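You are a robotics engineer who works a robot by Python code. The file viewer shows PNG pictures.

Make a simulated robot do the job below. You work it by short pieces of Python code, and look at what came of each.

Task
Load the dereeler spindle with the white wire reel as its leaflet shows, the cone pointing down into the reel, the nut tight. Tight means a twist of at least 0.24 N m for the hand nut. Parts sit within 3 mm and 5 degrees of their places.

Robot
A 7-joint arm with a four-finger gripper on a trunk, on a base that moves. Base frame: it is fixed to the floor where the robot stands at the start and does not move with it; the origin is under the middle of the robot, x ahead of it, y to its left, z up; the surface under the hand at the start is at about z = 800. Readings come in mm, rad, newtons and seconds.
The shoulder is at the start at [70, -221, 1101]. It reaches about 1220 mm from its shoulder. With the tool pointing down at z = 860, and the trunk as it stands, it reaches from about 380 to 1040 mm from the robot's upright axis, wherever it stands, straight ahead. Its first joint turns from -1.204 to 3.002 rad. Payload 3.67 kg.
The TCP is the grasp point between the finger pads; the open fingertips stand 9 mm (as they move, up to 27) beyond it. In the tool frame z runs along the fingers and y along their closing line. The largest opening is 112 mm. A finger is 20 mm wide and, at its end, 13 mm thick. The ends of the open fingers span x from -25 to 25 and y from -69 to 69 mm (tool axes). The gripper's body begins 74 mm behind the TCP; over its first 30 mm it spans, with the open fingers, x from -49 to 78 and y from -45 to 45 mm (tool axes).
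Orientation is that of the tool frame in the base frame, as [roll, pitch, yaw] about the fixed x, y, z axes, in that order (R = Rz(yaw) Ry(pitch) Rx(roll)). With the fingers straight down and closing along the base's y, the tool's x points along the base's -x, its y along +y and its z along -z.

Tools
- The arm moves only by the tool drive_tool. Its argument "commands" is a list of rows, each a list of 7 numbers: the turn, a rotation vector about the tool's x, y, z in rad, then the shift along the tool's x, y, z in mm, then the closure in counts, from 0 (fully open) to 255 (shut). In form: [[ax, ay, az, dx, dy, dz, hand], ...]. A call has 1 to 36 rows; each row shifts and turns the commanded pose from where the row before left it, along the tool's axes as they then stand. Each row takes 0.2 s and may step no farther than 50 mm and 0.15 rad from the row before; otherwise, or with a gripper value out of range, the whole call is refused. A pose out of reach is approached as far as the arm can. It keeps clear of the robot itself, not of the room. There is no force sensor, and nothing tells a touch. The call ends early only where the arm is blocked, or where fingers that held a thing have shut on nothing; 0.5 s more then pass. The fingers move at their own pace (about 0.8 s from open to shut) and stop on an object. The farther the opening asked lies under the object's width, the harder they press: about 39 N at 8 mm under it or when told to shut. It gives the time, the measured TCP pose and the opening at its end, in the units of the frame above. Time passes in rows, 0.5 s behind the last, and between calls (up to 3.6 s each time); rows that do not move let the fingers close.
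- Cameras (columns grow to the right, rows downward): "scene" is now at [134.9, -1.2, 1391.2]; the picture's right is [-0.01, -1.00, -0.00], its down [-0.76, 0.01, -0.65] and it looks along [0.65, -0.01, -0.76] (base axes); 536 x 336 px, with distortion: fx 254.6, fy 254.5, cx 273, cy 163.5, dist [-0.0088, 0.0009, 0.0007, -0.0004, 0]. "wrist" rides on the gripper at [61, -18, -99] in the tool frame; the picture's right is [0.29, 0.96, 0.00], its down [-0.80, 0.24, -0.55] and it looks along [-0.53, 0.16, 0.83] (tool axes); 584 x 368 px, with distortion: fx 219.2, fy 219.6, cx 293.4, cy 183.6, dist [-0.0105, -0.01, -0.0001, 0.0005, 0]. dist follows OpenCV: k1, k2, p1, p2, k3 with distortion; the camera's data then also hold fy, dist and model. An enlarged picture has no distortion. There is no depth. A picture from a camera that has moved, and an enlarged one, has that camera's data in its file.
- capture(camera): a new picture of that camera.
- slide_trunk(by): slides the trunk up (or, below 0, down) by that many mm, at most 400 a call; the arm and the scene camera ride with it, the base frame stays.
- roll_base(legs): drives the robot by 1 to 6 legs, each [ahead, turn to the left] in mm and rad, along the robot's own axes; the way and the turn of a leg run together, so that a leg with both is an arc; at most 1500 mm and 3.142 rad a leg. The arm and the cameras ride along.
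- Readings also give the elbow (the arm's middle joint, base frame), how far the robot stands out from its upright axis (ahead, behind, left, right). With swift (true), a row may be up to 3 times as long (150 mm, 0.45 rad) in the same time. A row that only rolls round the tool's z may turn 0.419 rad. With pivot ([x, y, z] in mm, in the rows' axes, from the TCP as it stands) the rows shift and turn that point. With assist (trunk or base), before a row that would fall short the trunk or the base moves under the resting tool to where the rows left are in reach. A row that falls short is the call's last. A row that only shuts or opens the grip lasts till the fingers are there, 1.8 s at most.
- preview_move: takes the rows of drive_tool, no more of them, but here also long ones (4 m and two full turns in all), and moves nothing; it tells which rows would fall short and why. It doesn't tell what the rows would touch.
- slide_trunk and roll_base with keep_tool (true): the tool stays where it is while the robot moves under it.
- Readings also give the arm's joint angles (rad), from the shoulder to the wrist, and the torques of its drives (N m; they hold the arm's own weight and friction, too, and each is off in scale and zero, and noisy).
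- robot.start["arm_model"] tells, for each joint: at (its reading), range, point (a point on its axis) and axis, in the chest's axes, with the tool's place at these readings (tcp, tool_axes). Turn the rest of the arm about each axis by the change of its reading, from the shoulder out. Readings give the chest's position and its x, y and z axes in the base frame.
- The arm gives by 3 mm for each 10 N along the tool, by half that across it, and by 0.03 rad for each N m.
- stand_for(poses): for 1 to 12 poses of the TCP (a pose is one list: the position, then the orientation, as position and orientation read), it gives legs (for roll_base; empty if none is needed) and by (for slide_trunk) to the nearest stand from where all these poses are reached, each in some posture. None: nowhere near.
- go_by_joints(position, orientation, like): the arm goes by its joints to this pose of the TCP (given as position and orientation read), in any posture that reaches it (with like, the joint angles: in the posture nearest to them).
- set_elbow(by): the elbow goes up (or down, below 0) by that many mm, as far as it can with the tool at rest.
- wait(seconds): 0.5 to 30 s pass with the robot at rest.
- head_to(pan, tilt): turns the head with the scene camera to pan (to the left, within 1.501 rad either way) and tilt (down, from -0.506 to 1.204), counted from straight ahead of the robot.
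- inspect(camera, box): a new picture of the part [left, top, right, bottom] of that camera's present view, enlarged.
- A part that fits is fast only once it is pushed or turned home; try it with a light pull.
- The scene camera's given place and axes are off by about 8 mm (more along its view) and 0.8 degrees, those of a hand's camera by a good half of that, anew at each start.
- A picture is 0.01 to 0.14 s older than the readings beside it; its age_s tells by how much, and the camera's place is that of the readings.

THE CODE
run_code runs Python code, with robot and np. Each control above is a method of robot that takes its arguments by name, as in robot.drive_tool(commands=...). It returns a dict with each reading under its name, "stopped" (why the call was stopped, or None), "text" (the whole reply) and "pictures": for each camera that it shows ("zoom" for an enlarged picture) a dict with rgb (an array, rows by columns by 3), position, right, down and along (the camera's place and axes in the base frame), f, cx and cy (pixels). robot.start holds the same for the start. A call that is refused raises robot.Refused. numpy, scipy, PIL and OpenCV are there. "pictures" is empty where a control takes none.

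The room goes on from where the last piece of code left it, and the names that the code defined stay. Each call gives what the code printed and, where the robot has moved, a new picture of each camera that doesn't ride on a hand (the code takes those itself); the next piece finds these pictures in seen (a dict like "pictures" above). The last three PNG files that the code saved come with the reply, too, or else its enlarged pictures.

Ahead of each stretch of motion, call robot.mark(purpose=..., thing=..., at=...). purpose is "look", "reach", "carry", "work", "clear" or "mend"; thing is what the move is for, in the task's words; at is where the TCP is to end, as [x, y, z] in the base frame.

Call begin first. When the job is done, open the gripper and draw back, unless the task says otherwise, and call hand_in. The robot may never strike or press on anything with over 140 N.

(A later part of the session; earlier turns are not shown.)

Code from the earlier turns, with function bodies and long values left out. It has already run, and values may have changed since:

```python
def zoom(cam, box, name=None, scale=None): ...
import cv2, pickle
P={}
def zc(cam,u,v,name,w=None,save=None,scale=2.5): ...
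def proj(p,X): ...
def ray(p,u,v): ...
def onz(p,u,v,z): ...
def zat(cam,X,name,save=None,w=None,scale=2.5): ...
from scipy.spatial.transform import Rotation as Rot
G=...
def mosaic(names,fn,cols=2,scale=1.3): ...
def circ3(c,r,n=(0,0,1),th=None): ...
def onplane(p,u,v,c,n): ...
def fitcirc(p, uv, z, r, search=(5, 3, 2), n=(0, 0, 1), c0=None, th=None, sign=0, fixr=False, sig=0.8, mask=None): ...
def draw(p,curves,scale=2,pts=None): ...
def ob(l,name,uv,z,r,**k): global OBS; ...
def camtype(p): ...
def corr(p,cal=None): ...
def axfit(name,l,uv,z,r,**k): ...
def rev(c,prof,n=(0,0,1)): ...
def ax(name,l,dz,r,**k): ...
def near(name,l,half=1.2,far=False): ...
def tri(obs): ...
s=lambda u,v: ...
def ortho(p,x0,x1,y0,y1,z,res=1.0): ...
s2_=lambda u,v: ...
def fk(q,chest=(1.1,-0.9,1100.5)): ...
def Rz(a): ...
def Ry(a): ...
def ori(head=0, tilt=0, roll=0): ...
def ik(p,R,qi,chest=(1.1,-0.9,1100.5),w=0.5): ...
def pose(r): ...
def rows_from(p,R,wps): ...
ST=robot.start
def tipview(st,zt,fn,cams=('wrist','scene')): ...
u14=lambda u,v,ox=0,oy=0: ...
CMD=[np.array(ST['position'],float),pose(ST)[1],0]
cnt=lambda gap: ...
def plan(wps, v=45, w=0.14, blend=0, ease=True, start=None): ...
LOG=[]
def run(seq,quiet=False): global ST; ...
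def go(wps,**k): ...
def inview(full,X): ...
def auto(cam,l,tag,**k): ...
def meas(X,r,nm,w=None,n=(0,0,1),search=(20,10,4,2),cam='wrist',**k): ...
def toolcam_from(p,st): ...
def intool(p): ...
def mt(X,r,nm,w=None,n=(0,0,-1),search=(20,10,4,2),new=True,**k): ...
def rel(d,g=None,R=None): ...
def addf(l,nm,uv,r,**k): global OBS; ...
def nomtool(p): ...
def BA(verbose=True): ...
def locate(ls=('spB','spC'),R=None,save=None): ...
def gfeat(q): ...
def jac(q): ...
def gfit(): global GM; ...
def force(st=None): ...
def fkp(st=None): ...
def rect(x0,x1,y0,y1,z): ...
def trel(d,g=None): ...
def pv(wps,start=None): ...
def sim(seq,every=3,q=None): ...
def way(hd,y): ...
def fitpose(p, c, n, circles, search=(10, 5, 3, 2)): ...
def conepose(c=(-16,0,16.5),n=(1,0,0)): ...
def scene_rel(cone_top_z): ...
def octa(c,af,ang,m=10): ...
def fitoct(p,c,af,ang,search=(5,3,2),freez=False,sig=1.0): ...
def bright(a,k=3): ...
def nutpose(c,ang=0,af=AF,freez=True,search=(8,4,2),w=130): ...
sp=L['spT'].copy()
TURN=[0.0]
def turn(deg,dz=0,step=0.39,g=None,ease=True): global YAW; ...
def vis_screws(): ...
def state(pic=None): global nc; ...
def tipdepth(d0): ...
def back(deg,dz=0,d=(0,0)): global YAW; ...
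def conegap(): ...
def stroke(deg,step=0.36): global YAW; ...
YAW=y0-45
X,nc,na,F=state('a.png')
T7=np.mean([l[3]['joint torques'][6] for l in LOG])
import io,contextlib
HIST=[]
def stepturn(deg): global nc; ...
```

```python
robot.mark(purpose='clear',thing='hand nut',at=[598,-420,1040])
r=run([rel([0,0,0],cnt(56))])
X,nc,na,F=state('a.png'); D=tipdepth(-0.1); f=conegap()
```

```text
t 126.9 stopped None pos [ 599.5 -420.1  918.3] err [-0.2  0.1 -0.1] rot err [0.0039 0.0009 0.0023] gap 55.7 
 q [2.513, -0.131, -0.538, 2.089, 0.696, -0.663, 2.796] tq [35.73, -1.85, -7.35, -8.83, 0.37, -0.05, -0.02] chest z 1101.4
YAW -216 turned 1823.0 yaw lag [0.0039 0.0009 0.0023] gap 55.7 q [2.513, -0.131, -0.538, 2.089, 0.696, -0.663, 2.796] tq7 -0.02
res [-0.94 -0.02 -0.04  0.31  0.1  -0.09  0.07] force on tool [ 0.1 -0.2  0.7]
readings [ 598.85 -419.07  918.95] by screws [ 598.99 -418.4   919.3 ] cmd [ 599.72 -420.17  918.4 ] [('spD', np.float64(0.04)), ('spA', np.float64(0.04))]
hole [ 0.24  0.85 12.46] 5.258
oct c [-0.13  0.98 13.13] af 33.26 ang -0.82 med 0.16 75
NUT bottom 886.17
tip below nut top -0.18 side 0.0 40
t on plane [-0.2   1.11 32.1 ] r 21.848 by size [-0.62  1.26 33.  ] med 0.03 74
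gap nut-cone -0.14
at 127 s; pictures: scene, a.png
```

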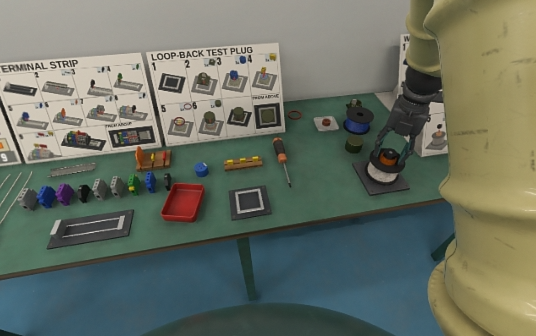

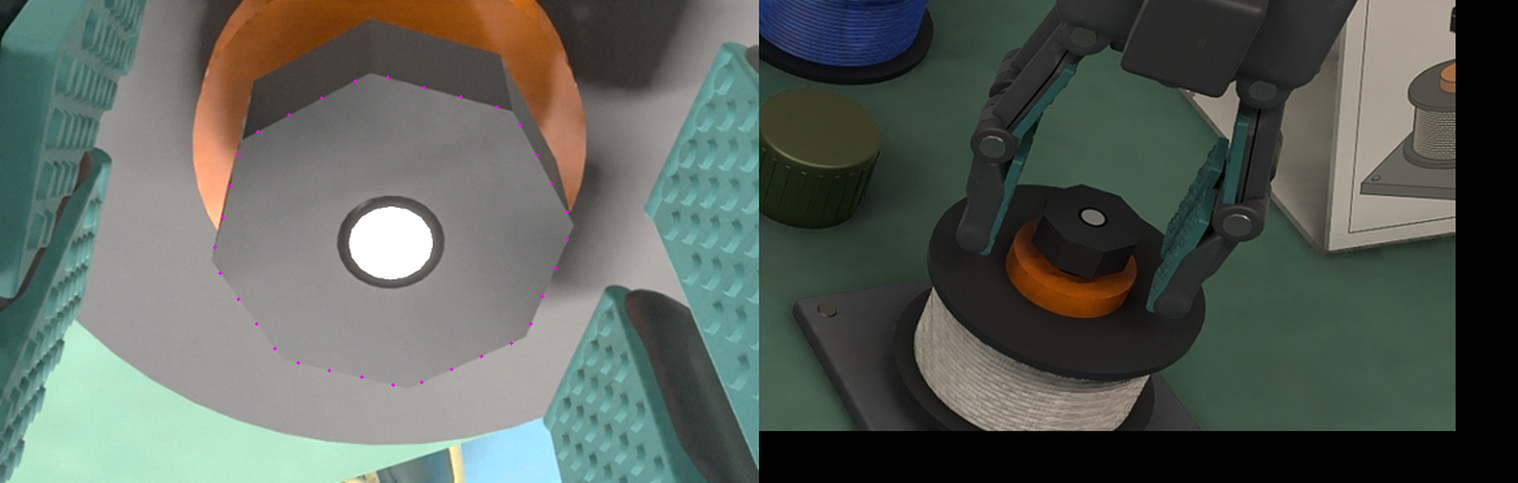

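```python
r=go([([598,-420,1050],ori(YAW+20),0)],v=35)
p=corr(zat('scene',[598,-420,860],'fin'))
im1=draw(p,rev([598,-419.7,810.2],[(10,49.5),(66,49.5),(76,22),(96,4)]),1.5)
fin=robot.capture(camera='scene')['pictures']['scene']['rgb']
mosaic([P['scene2']['rgb'],fin],'a.png',cols=1,scale=2)
mosaic([P['cone0w']['rgb'],zat('scene',[645,278,810],'t',w=170)['rgb'],P['nut_s2']['rgb'],zat('scene',G['nut'],'t')['rgb'],P['disc_s2']['rgb'],zat('scene',G['disc'],'t')['rgb']],'b.png',scale=1.1)
mosaic([im1,cv2.resize(robot.capture(camera='wrist')['pictures']['wrist']['rgb'],None,fx=1.35,fy=1.35)],'c.png',scale=1)
```

```text
t 128.4 stopped None pos [ 598.  -422.7 1049.5] err [ 0.  -2.7 -0.5] rot err [ 0.0032 -0.0019  0.0023] gap 111.6 
 q [2.707, -0.168, -0.571, 2.035, 0.487, -0.871, 2.613] tq [31.24, -1.28, -6.6, -12.65, 0.35, -0.03, -0.08] chest z 1101.0
at 128 s; pictures: scene, a.png, b.png, c.png
```

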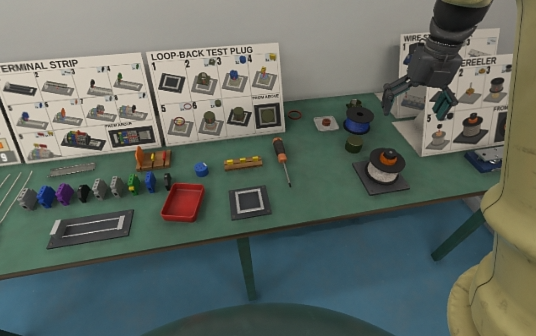

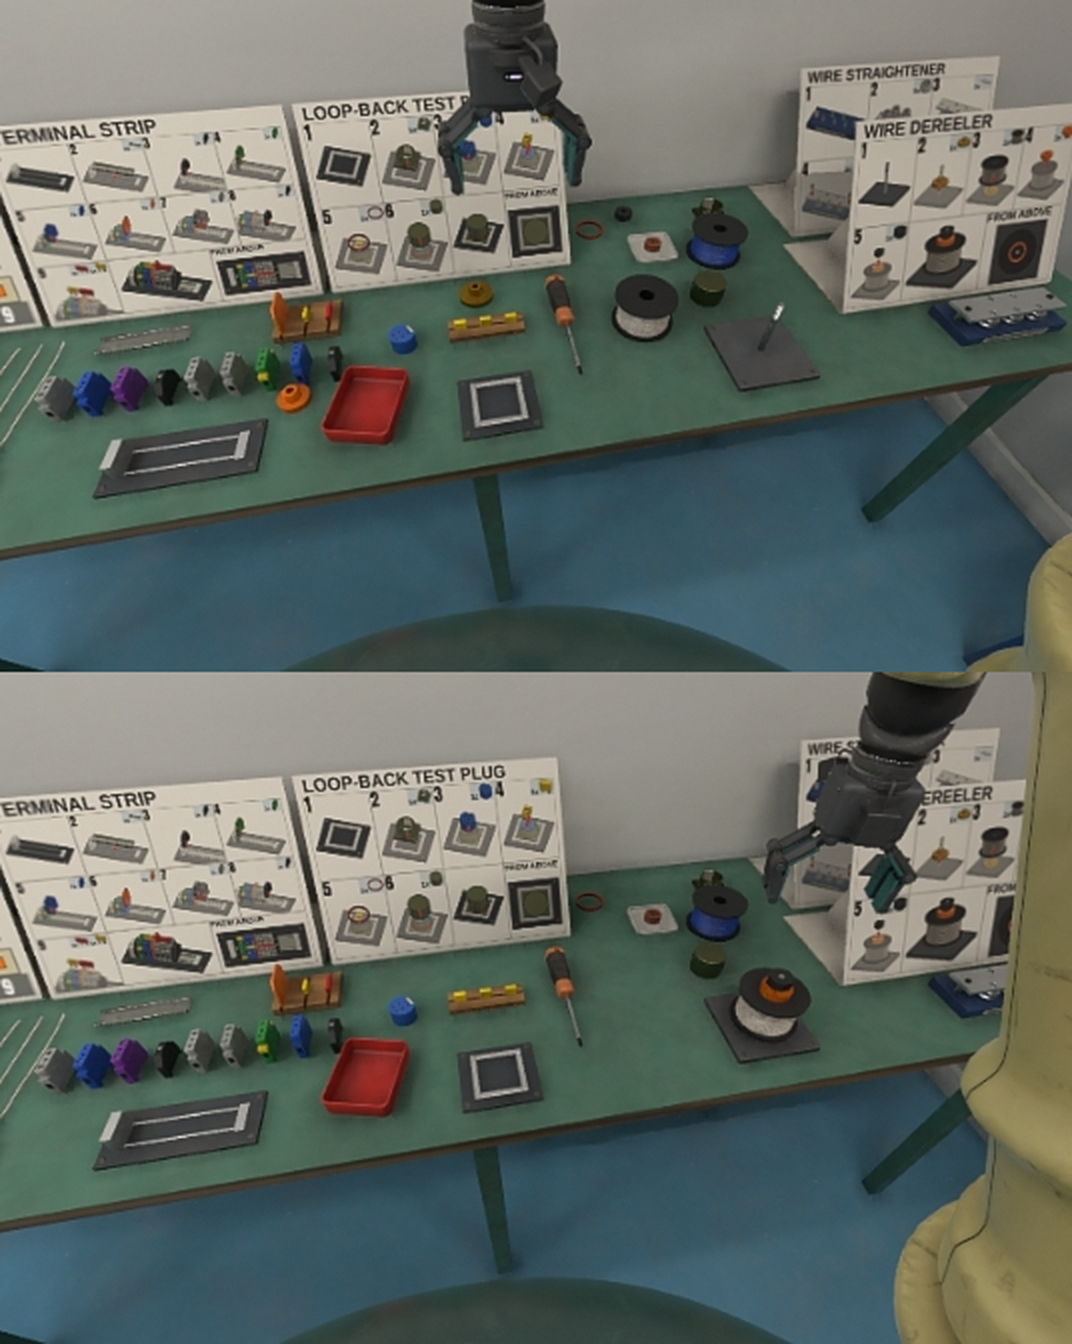

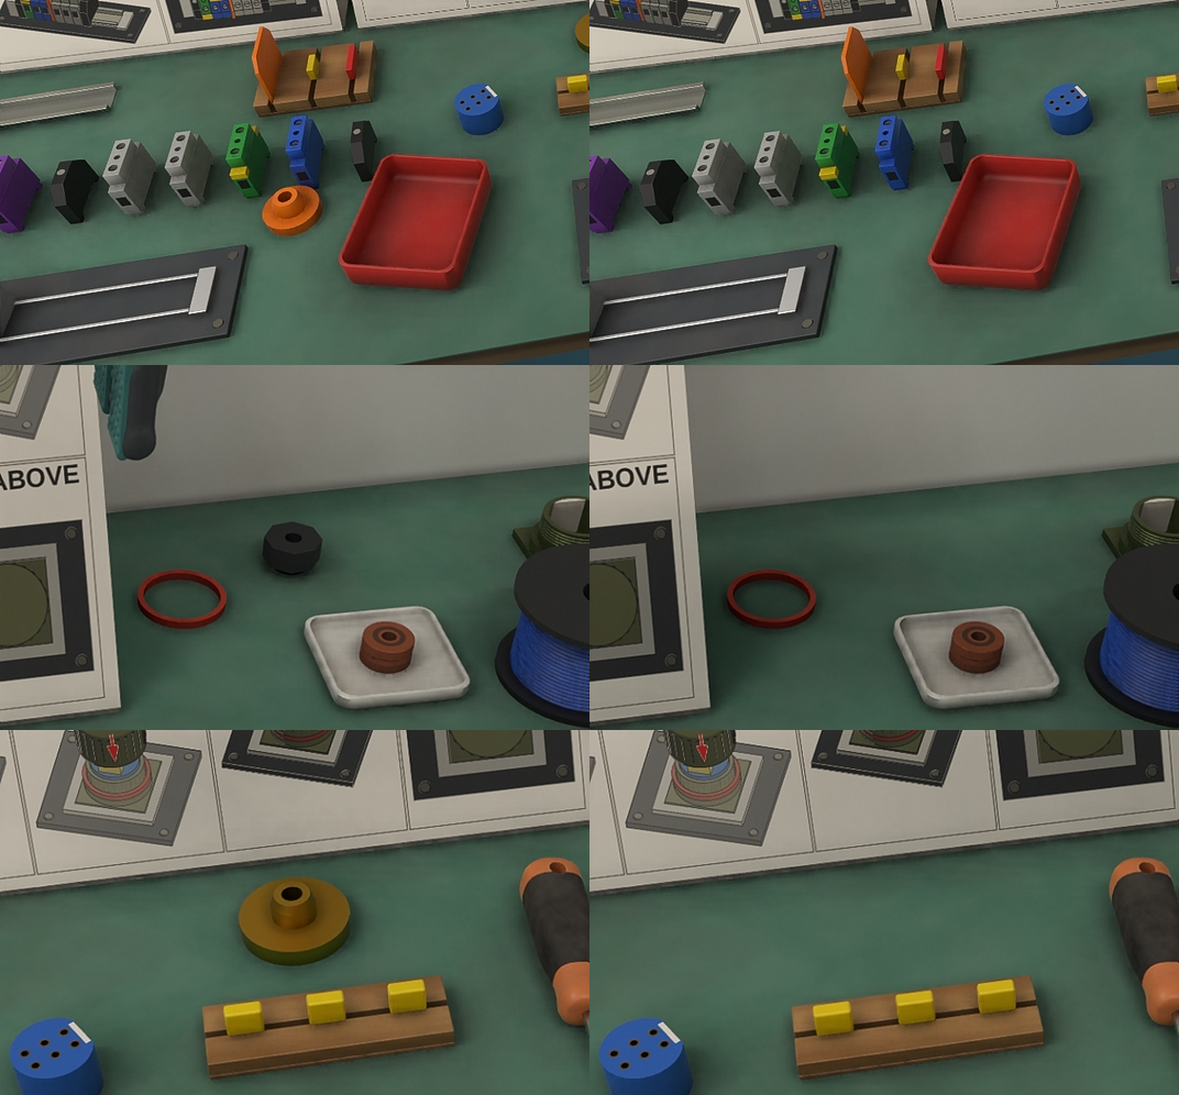

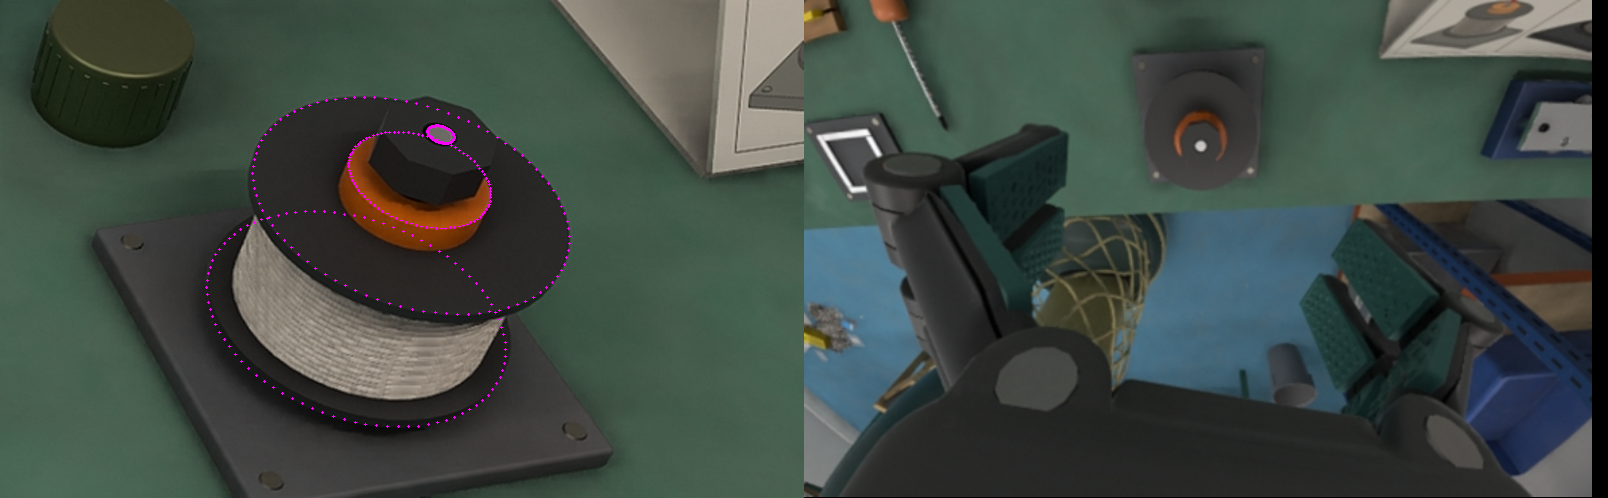

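```python
w=corr(robot.capture(camera='wrist')['pictures']['wrist'])
print('rack post foot-ward',onz(w,(1385-804)/1.35,207/1.35,0).round(0),'shelf edge',onz(w,(1355-804)/1.35,212/1.35,100).round(0))
print(max(l[3]['stands out'][3] for l in LOG),[l[3]['stopped'] for l in LOG if l[3]['stopped']])
zoom('wrist',[330,130,584,368],'a.png',2)
```

```text
rack post foot-ward [  124. -1212.     0.] shelf edge [  147. -1031.   100.]
790.0 []
at 128 s; pictures: a.png
```

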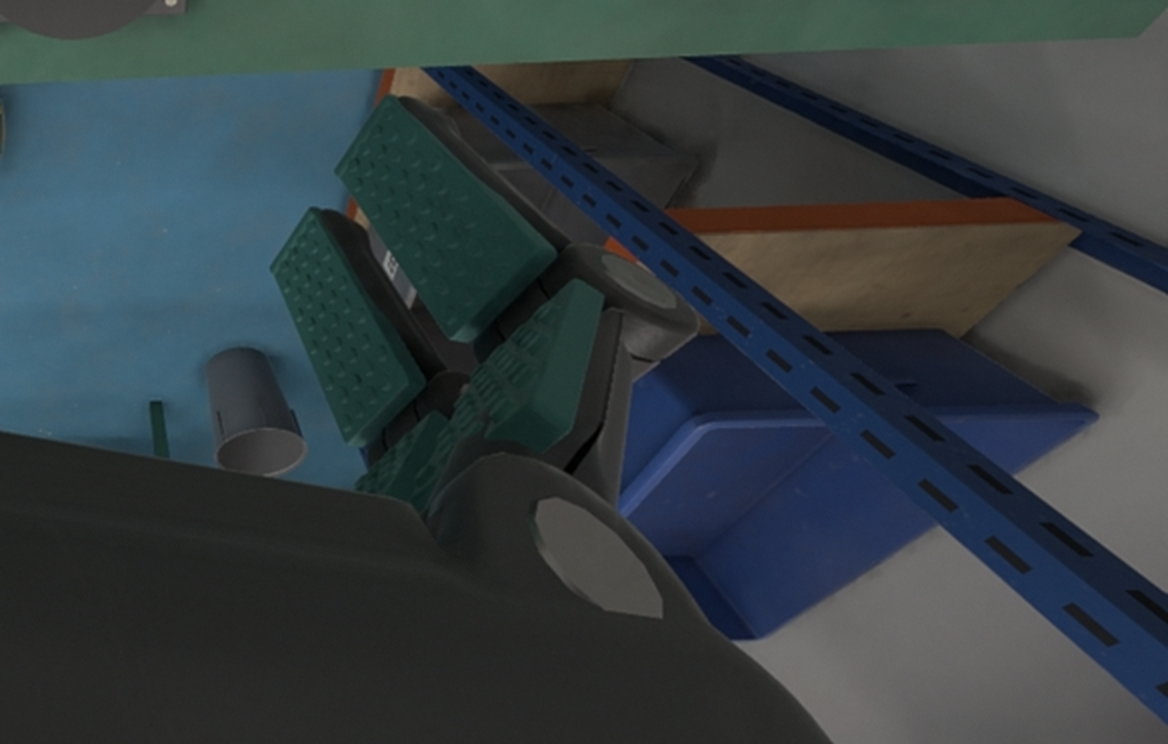

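Request:
hand_in()

```text
Handed in.
```

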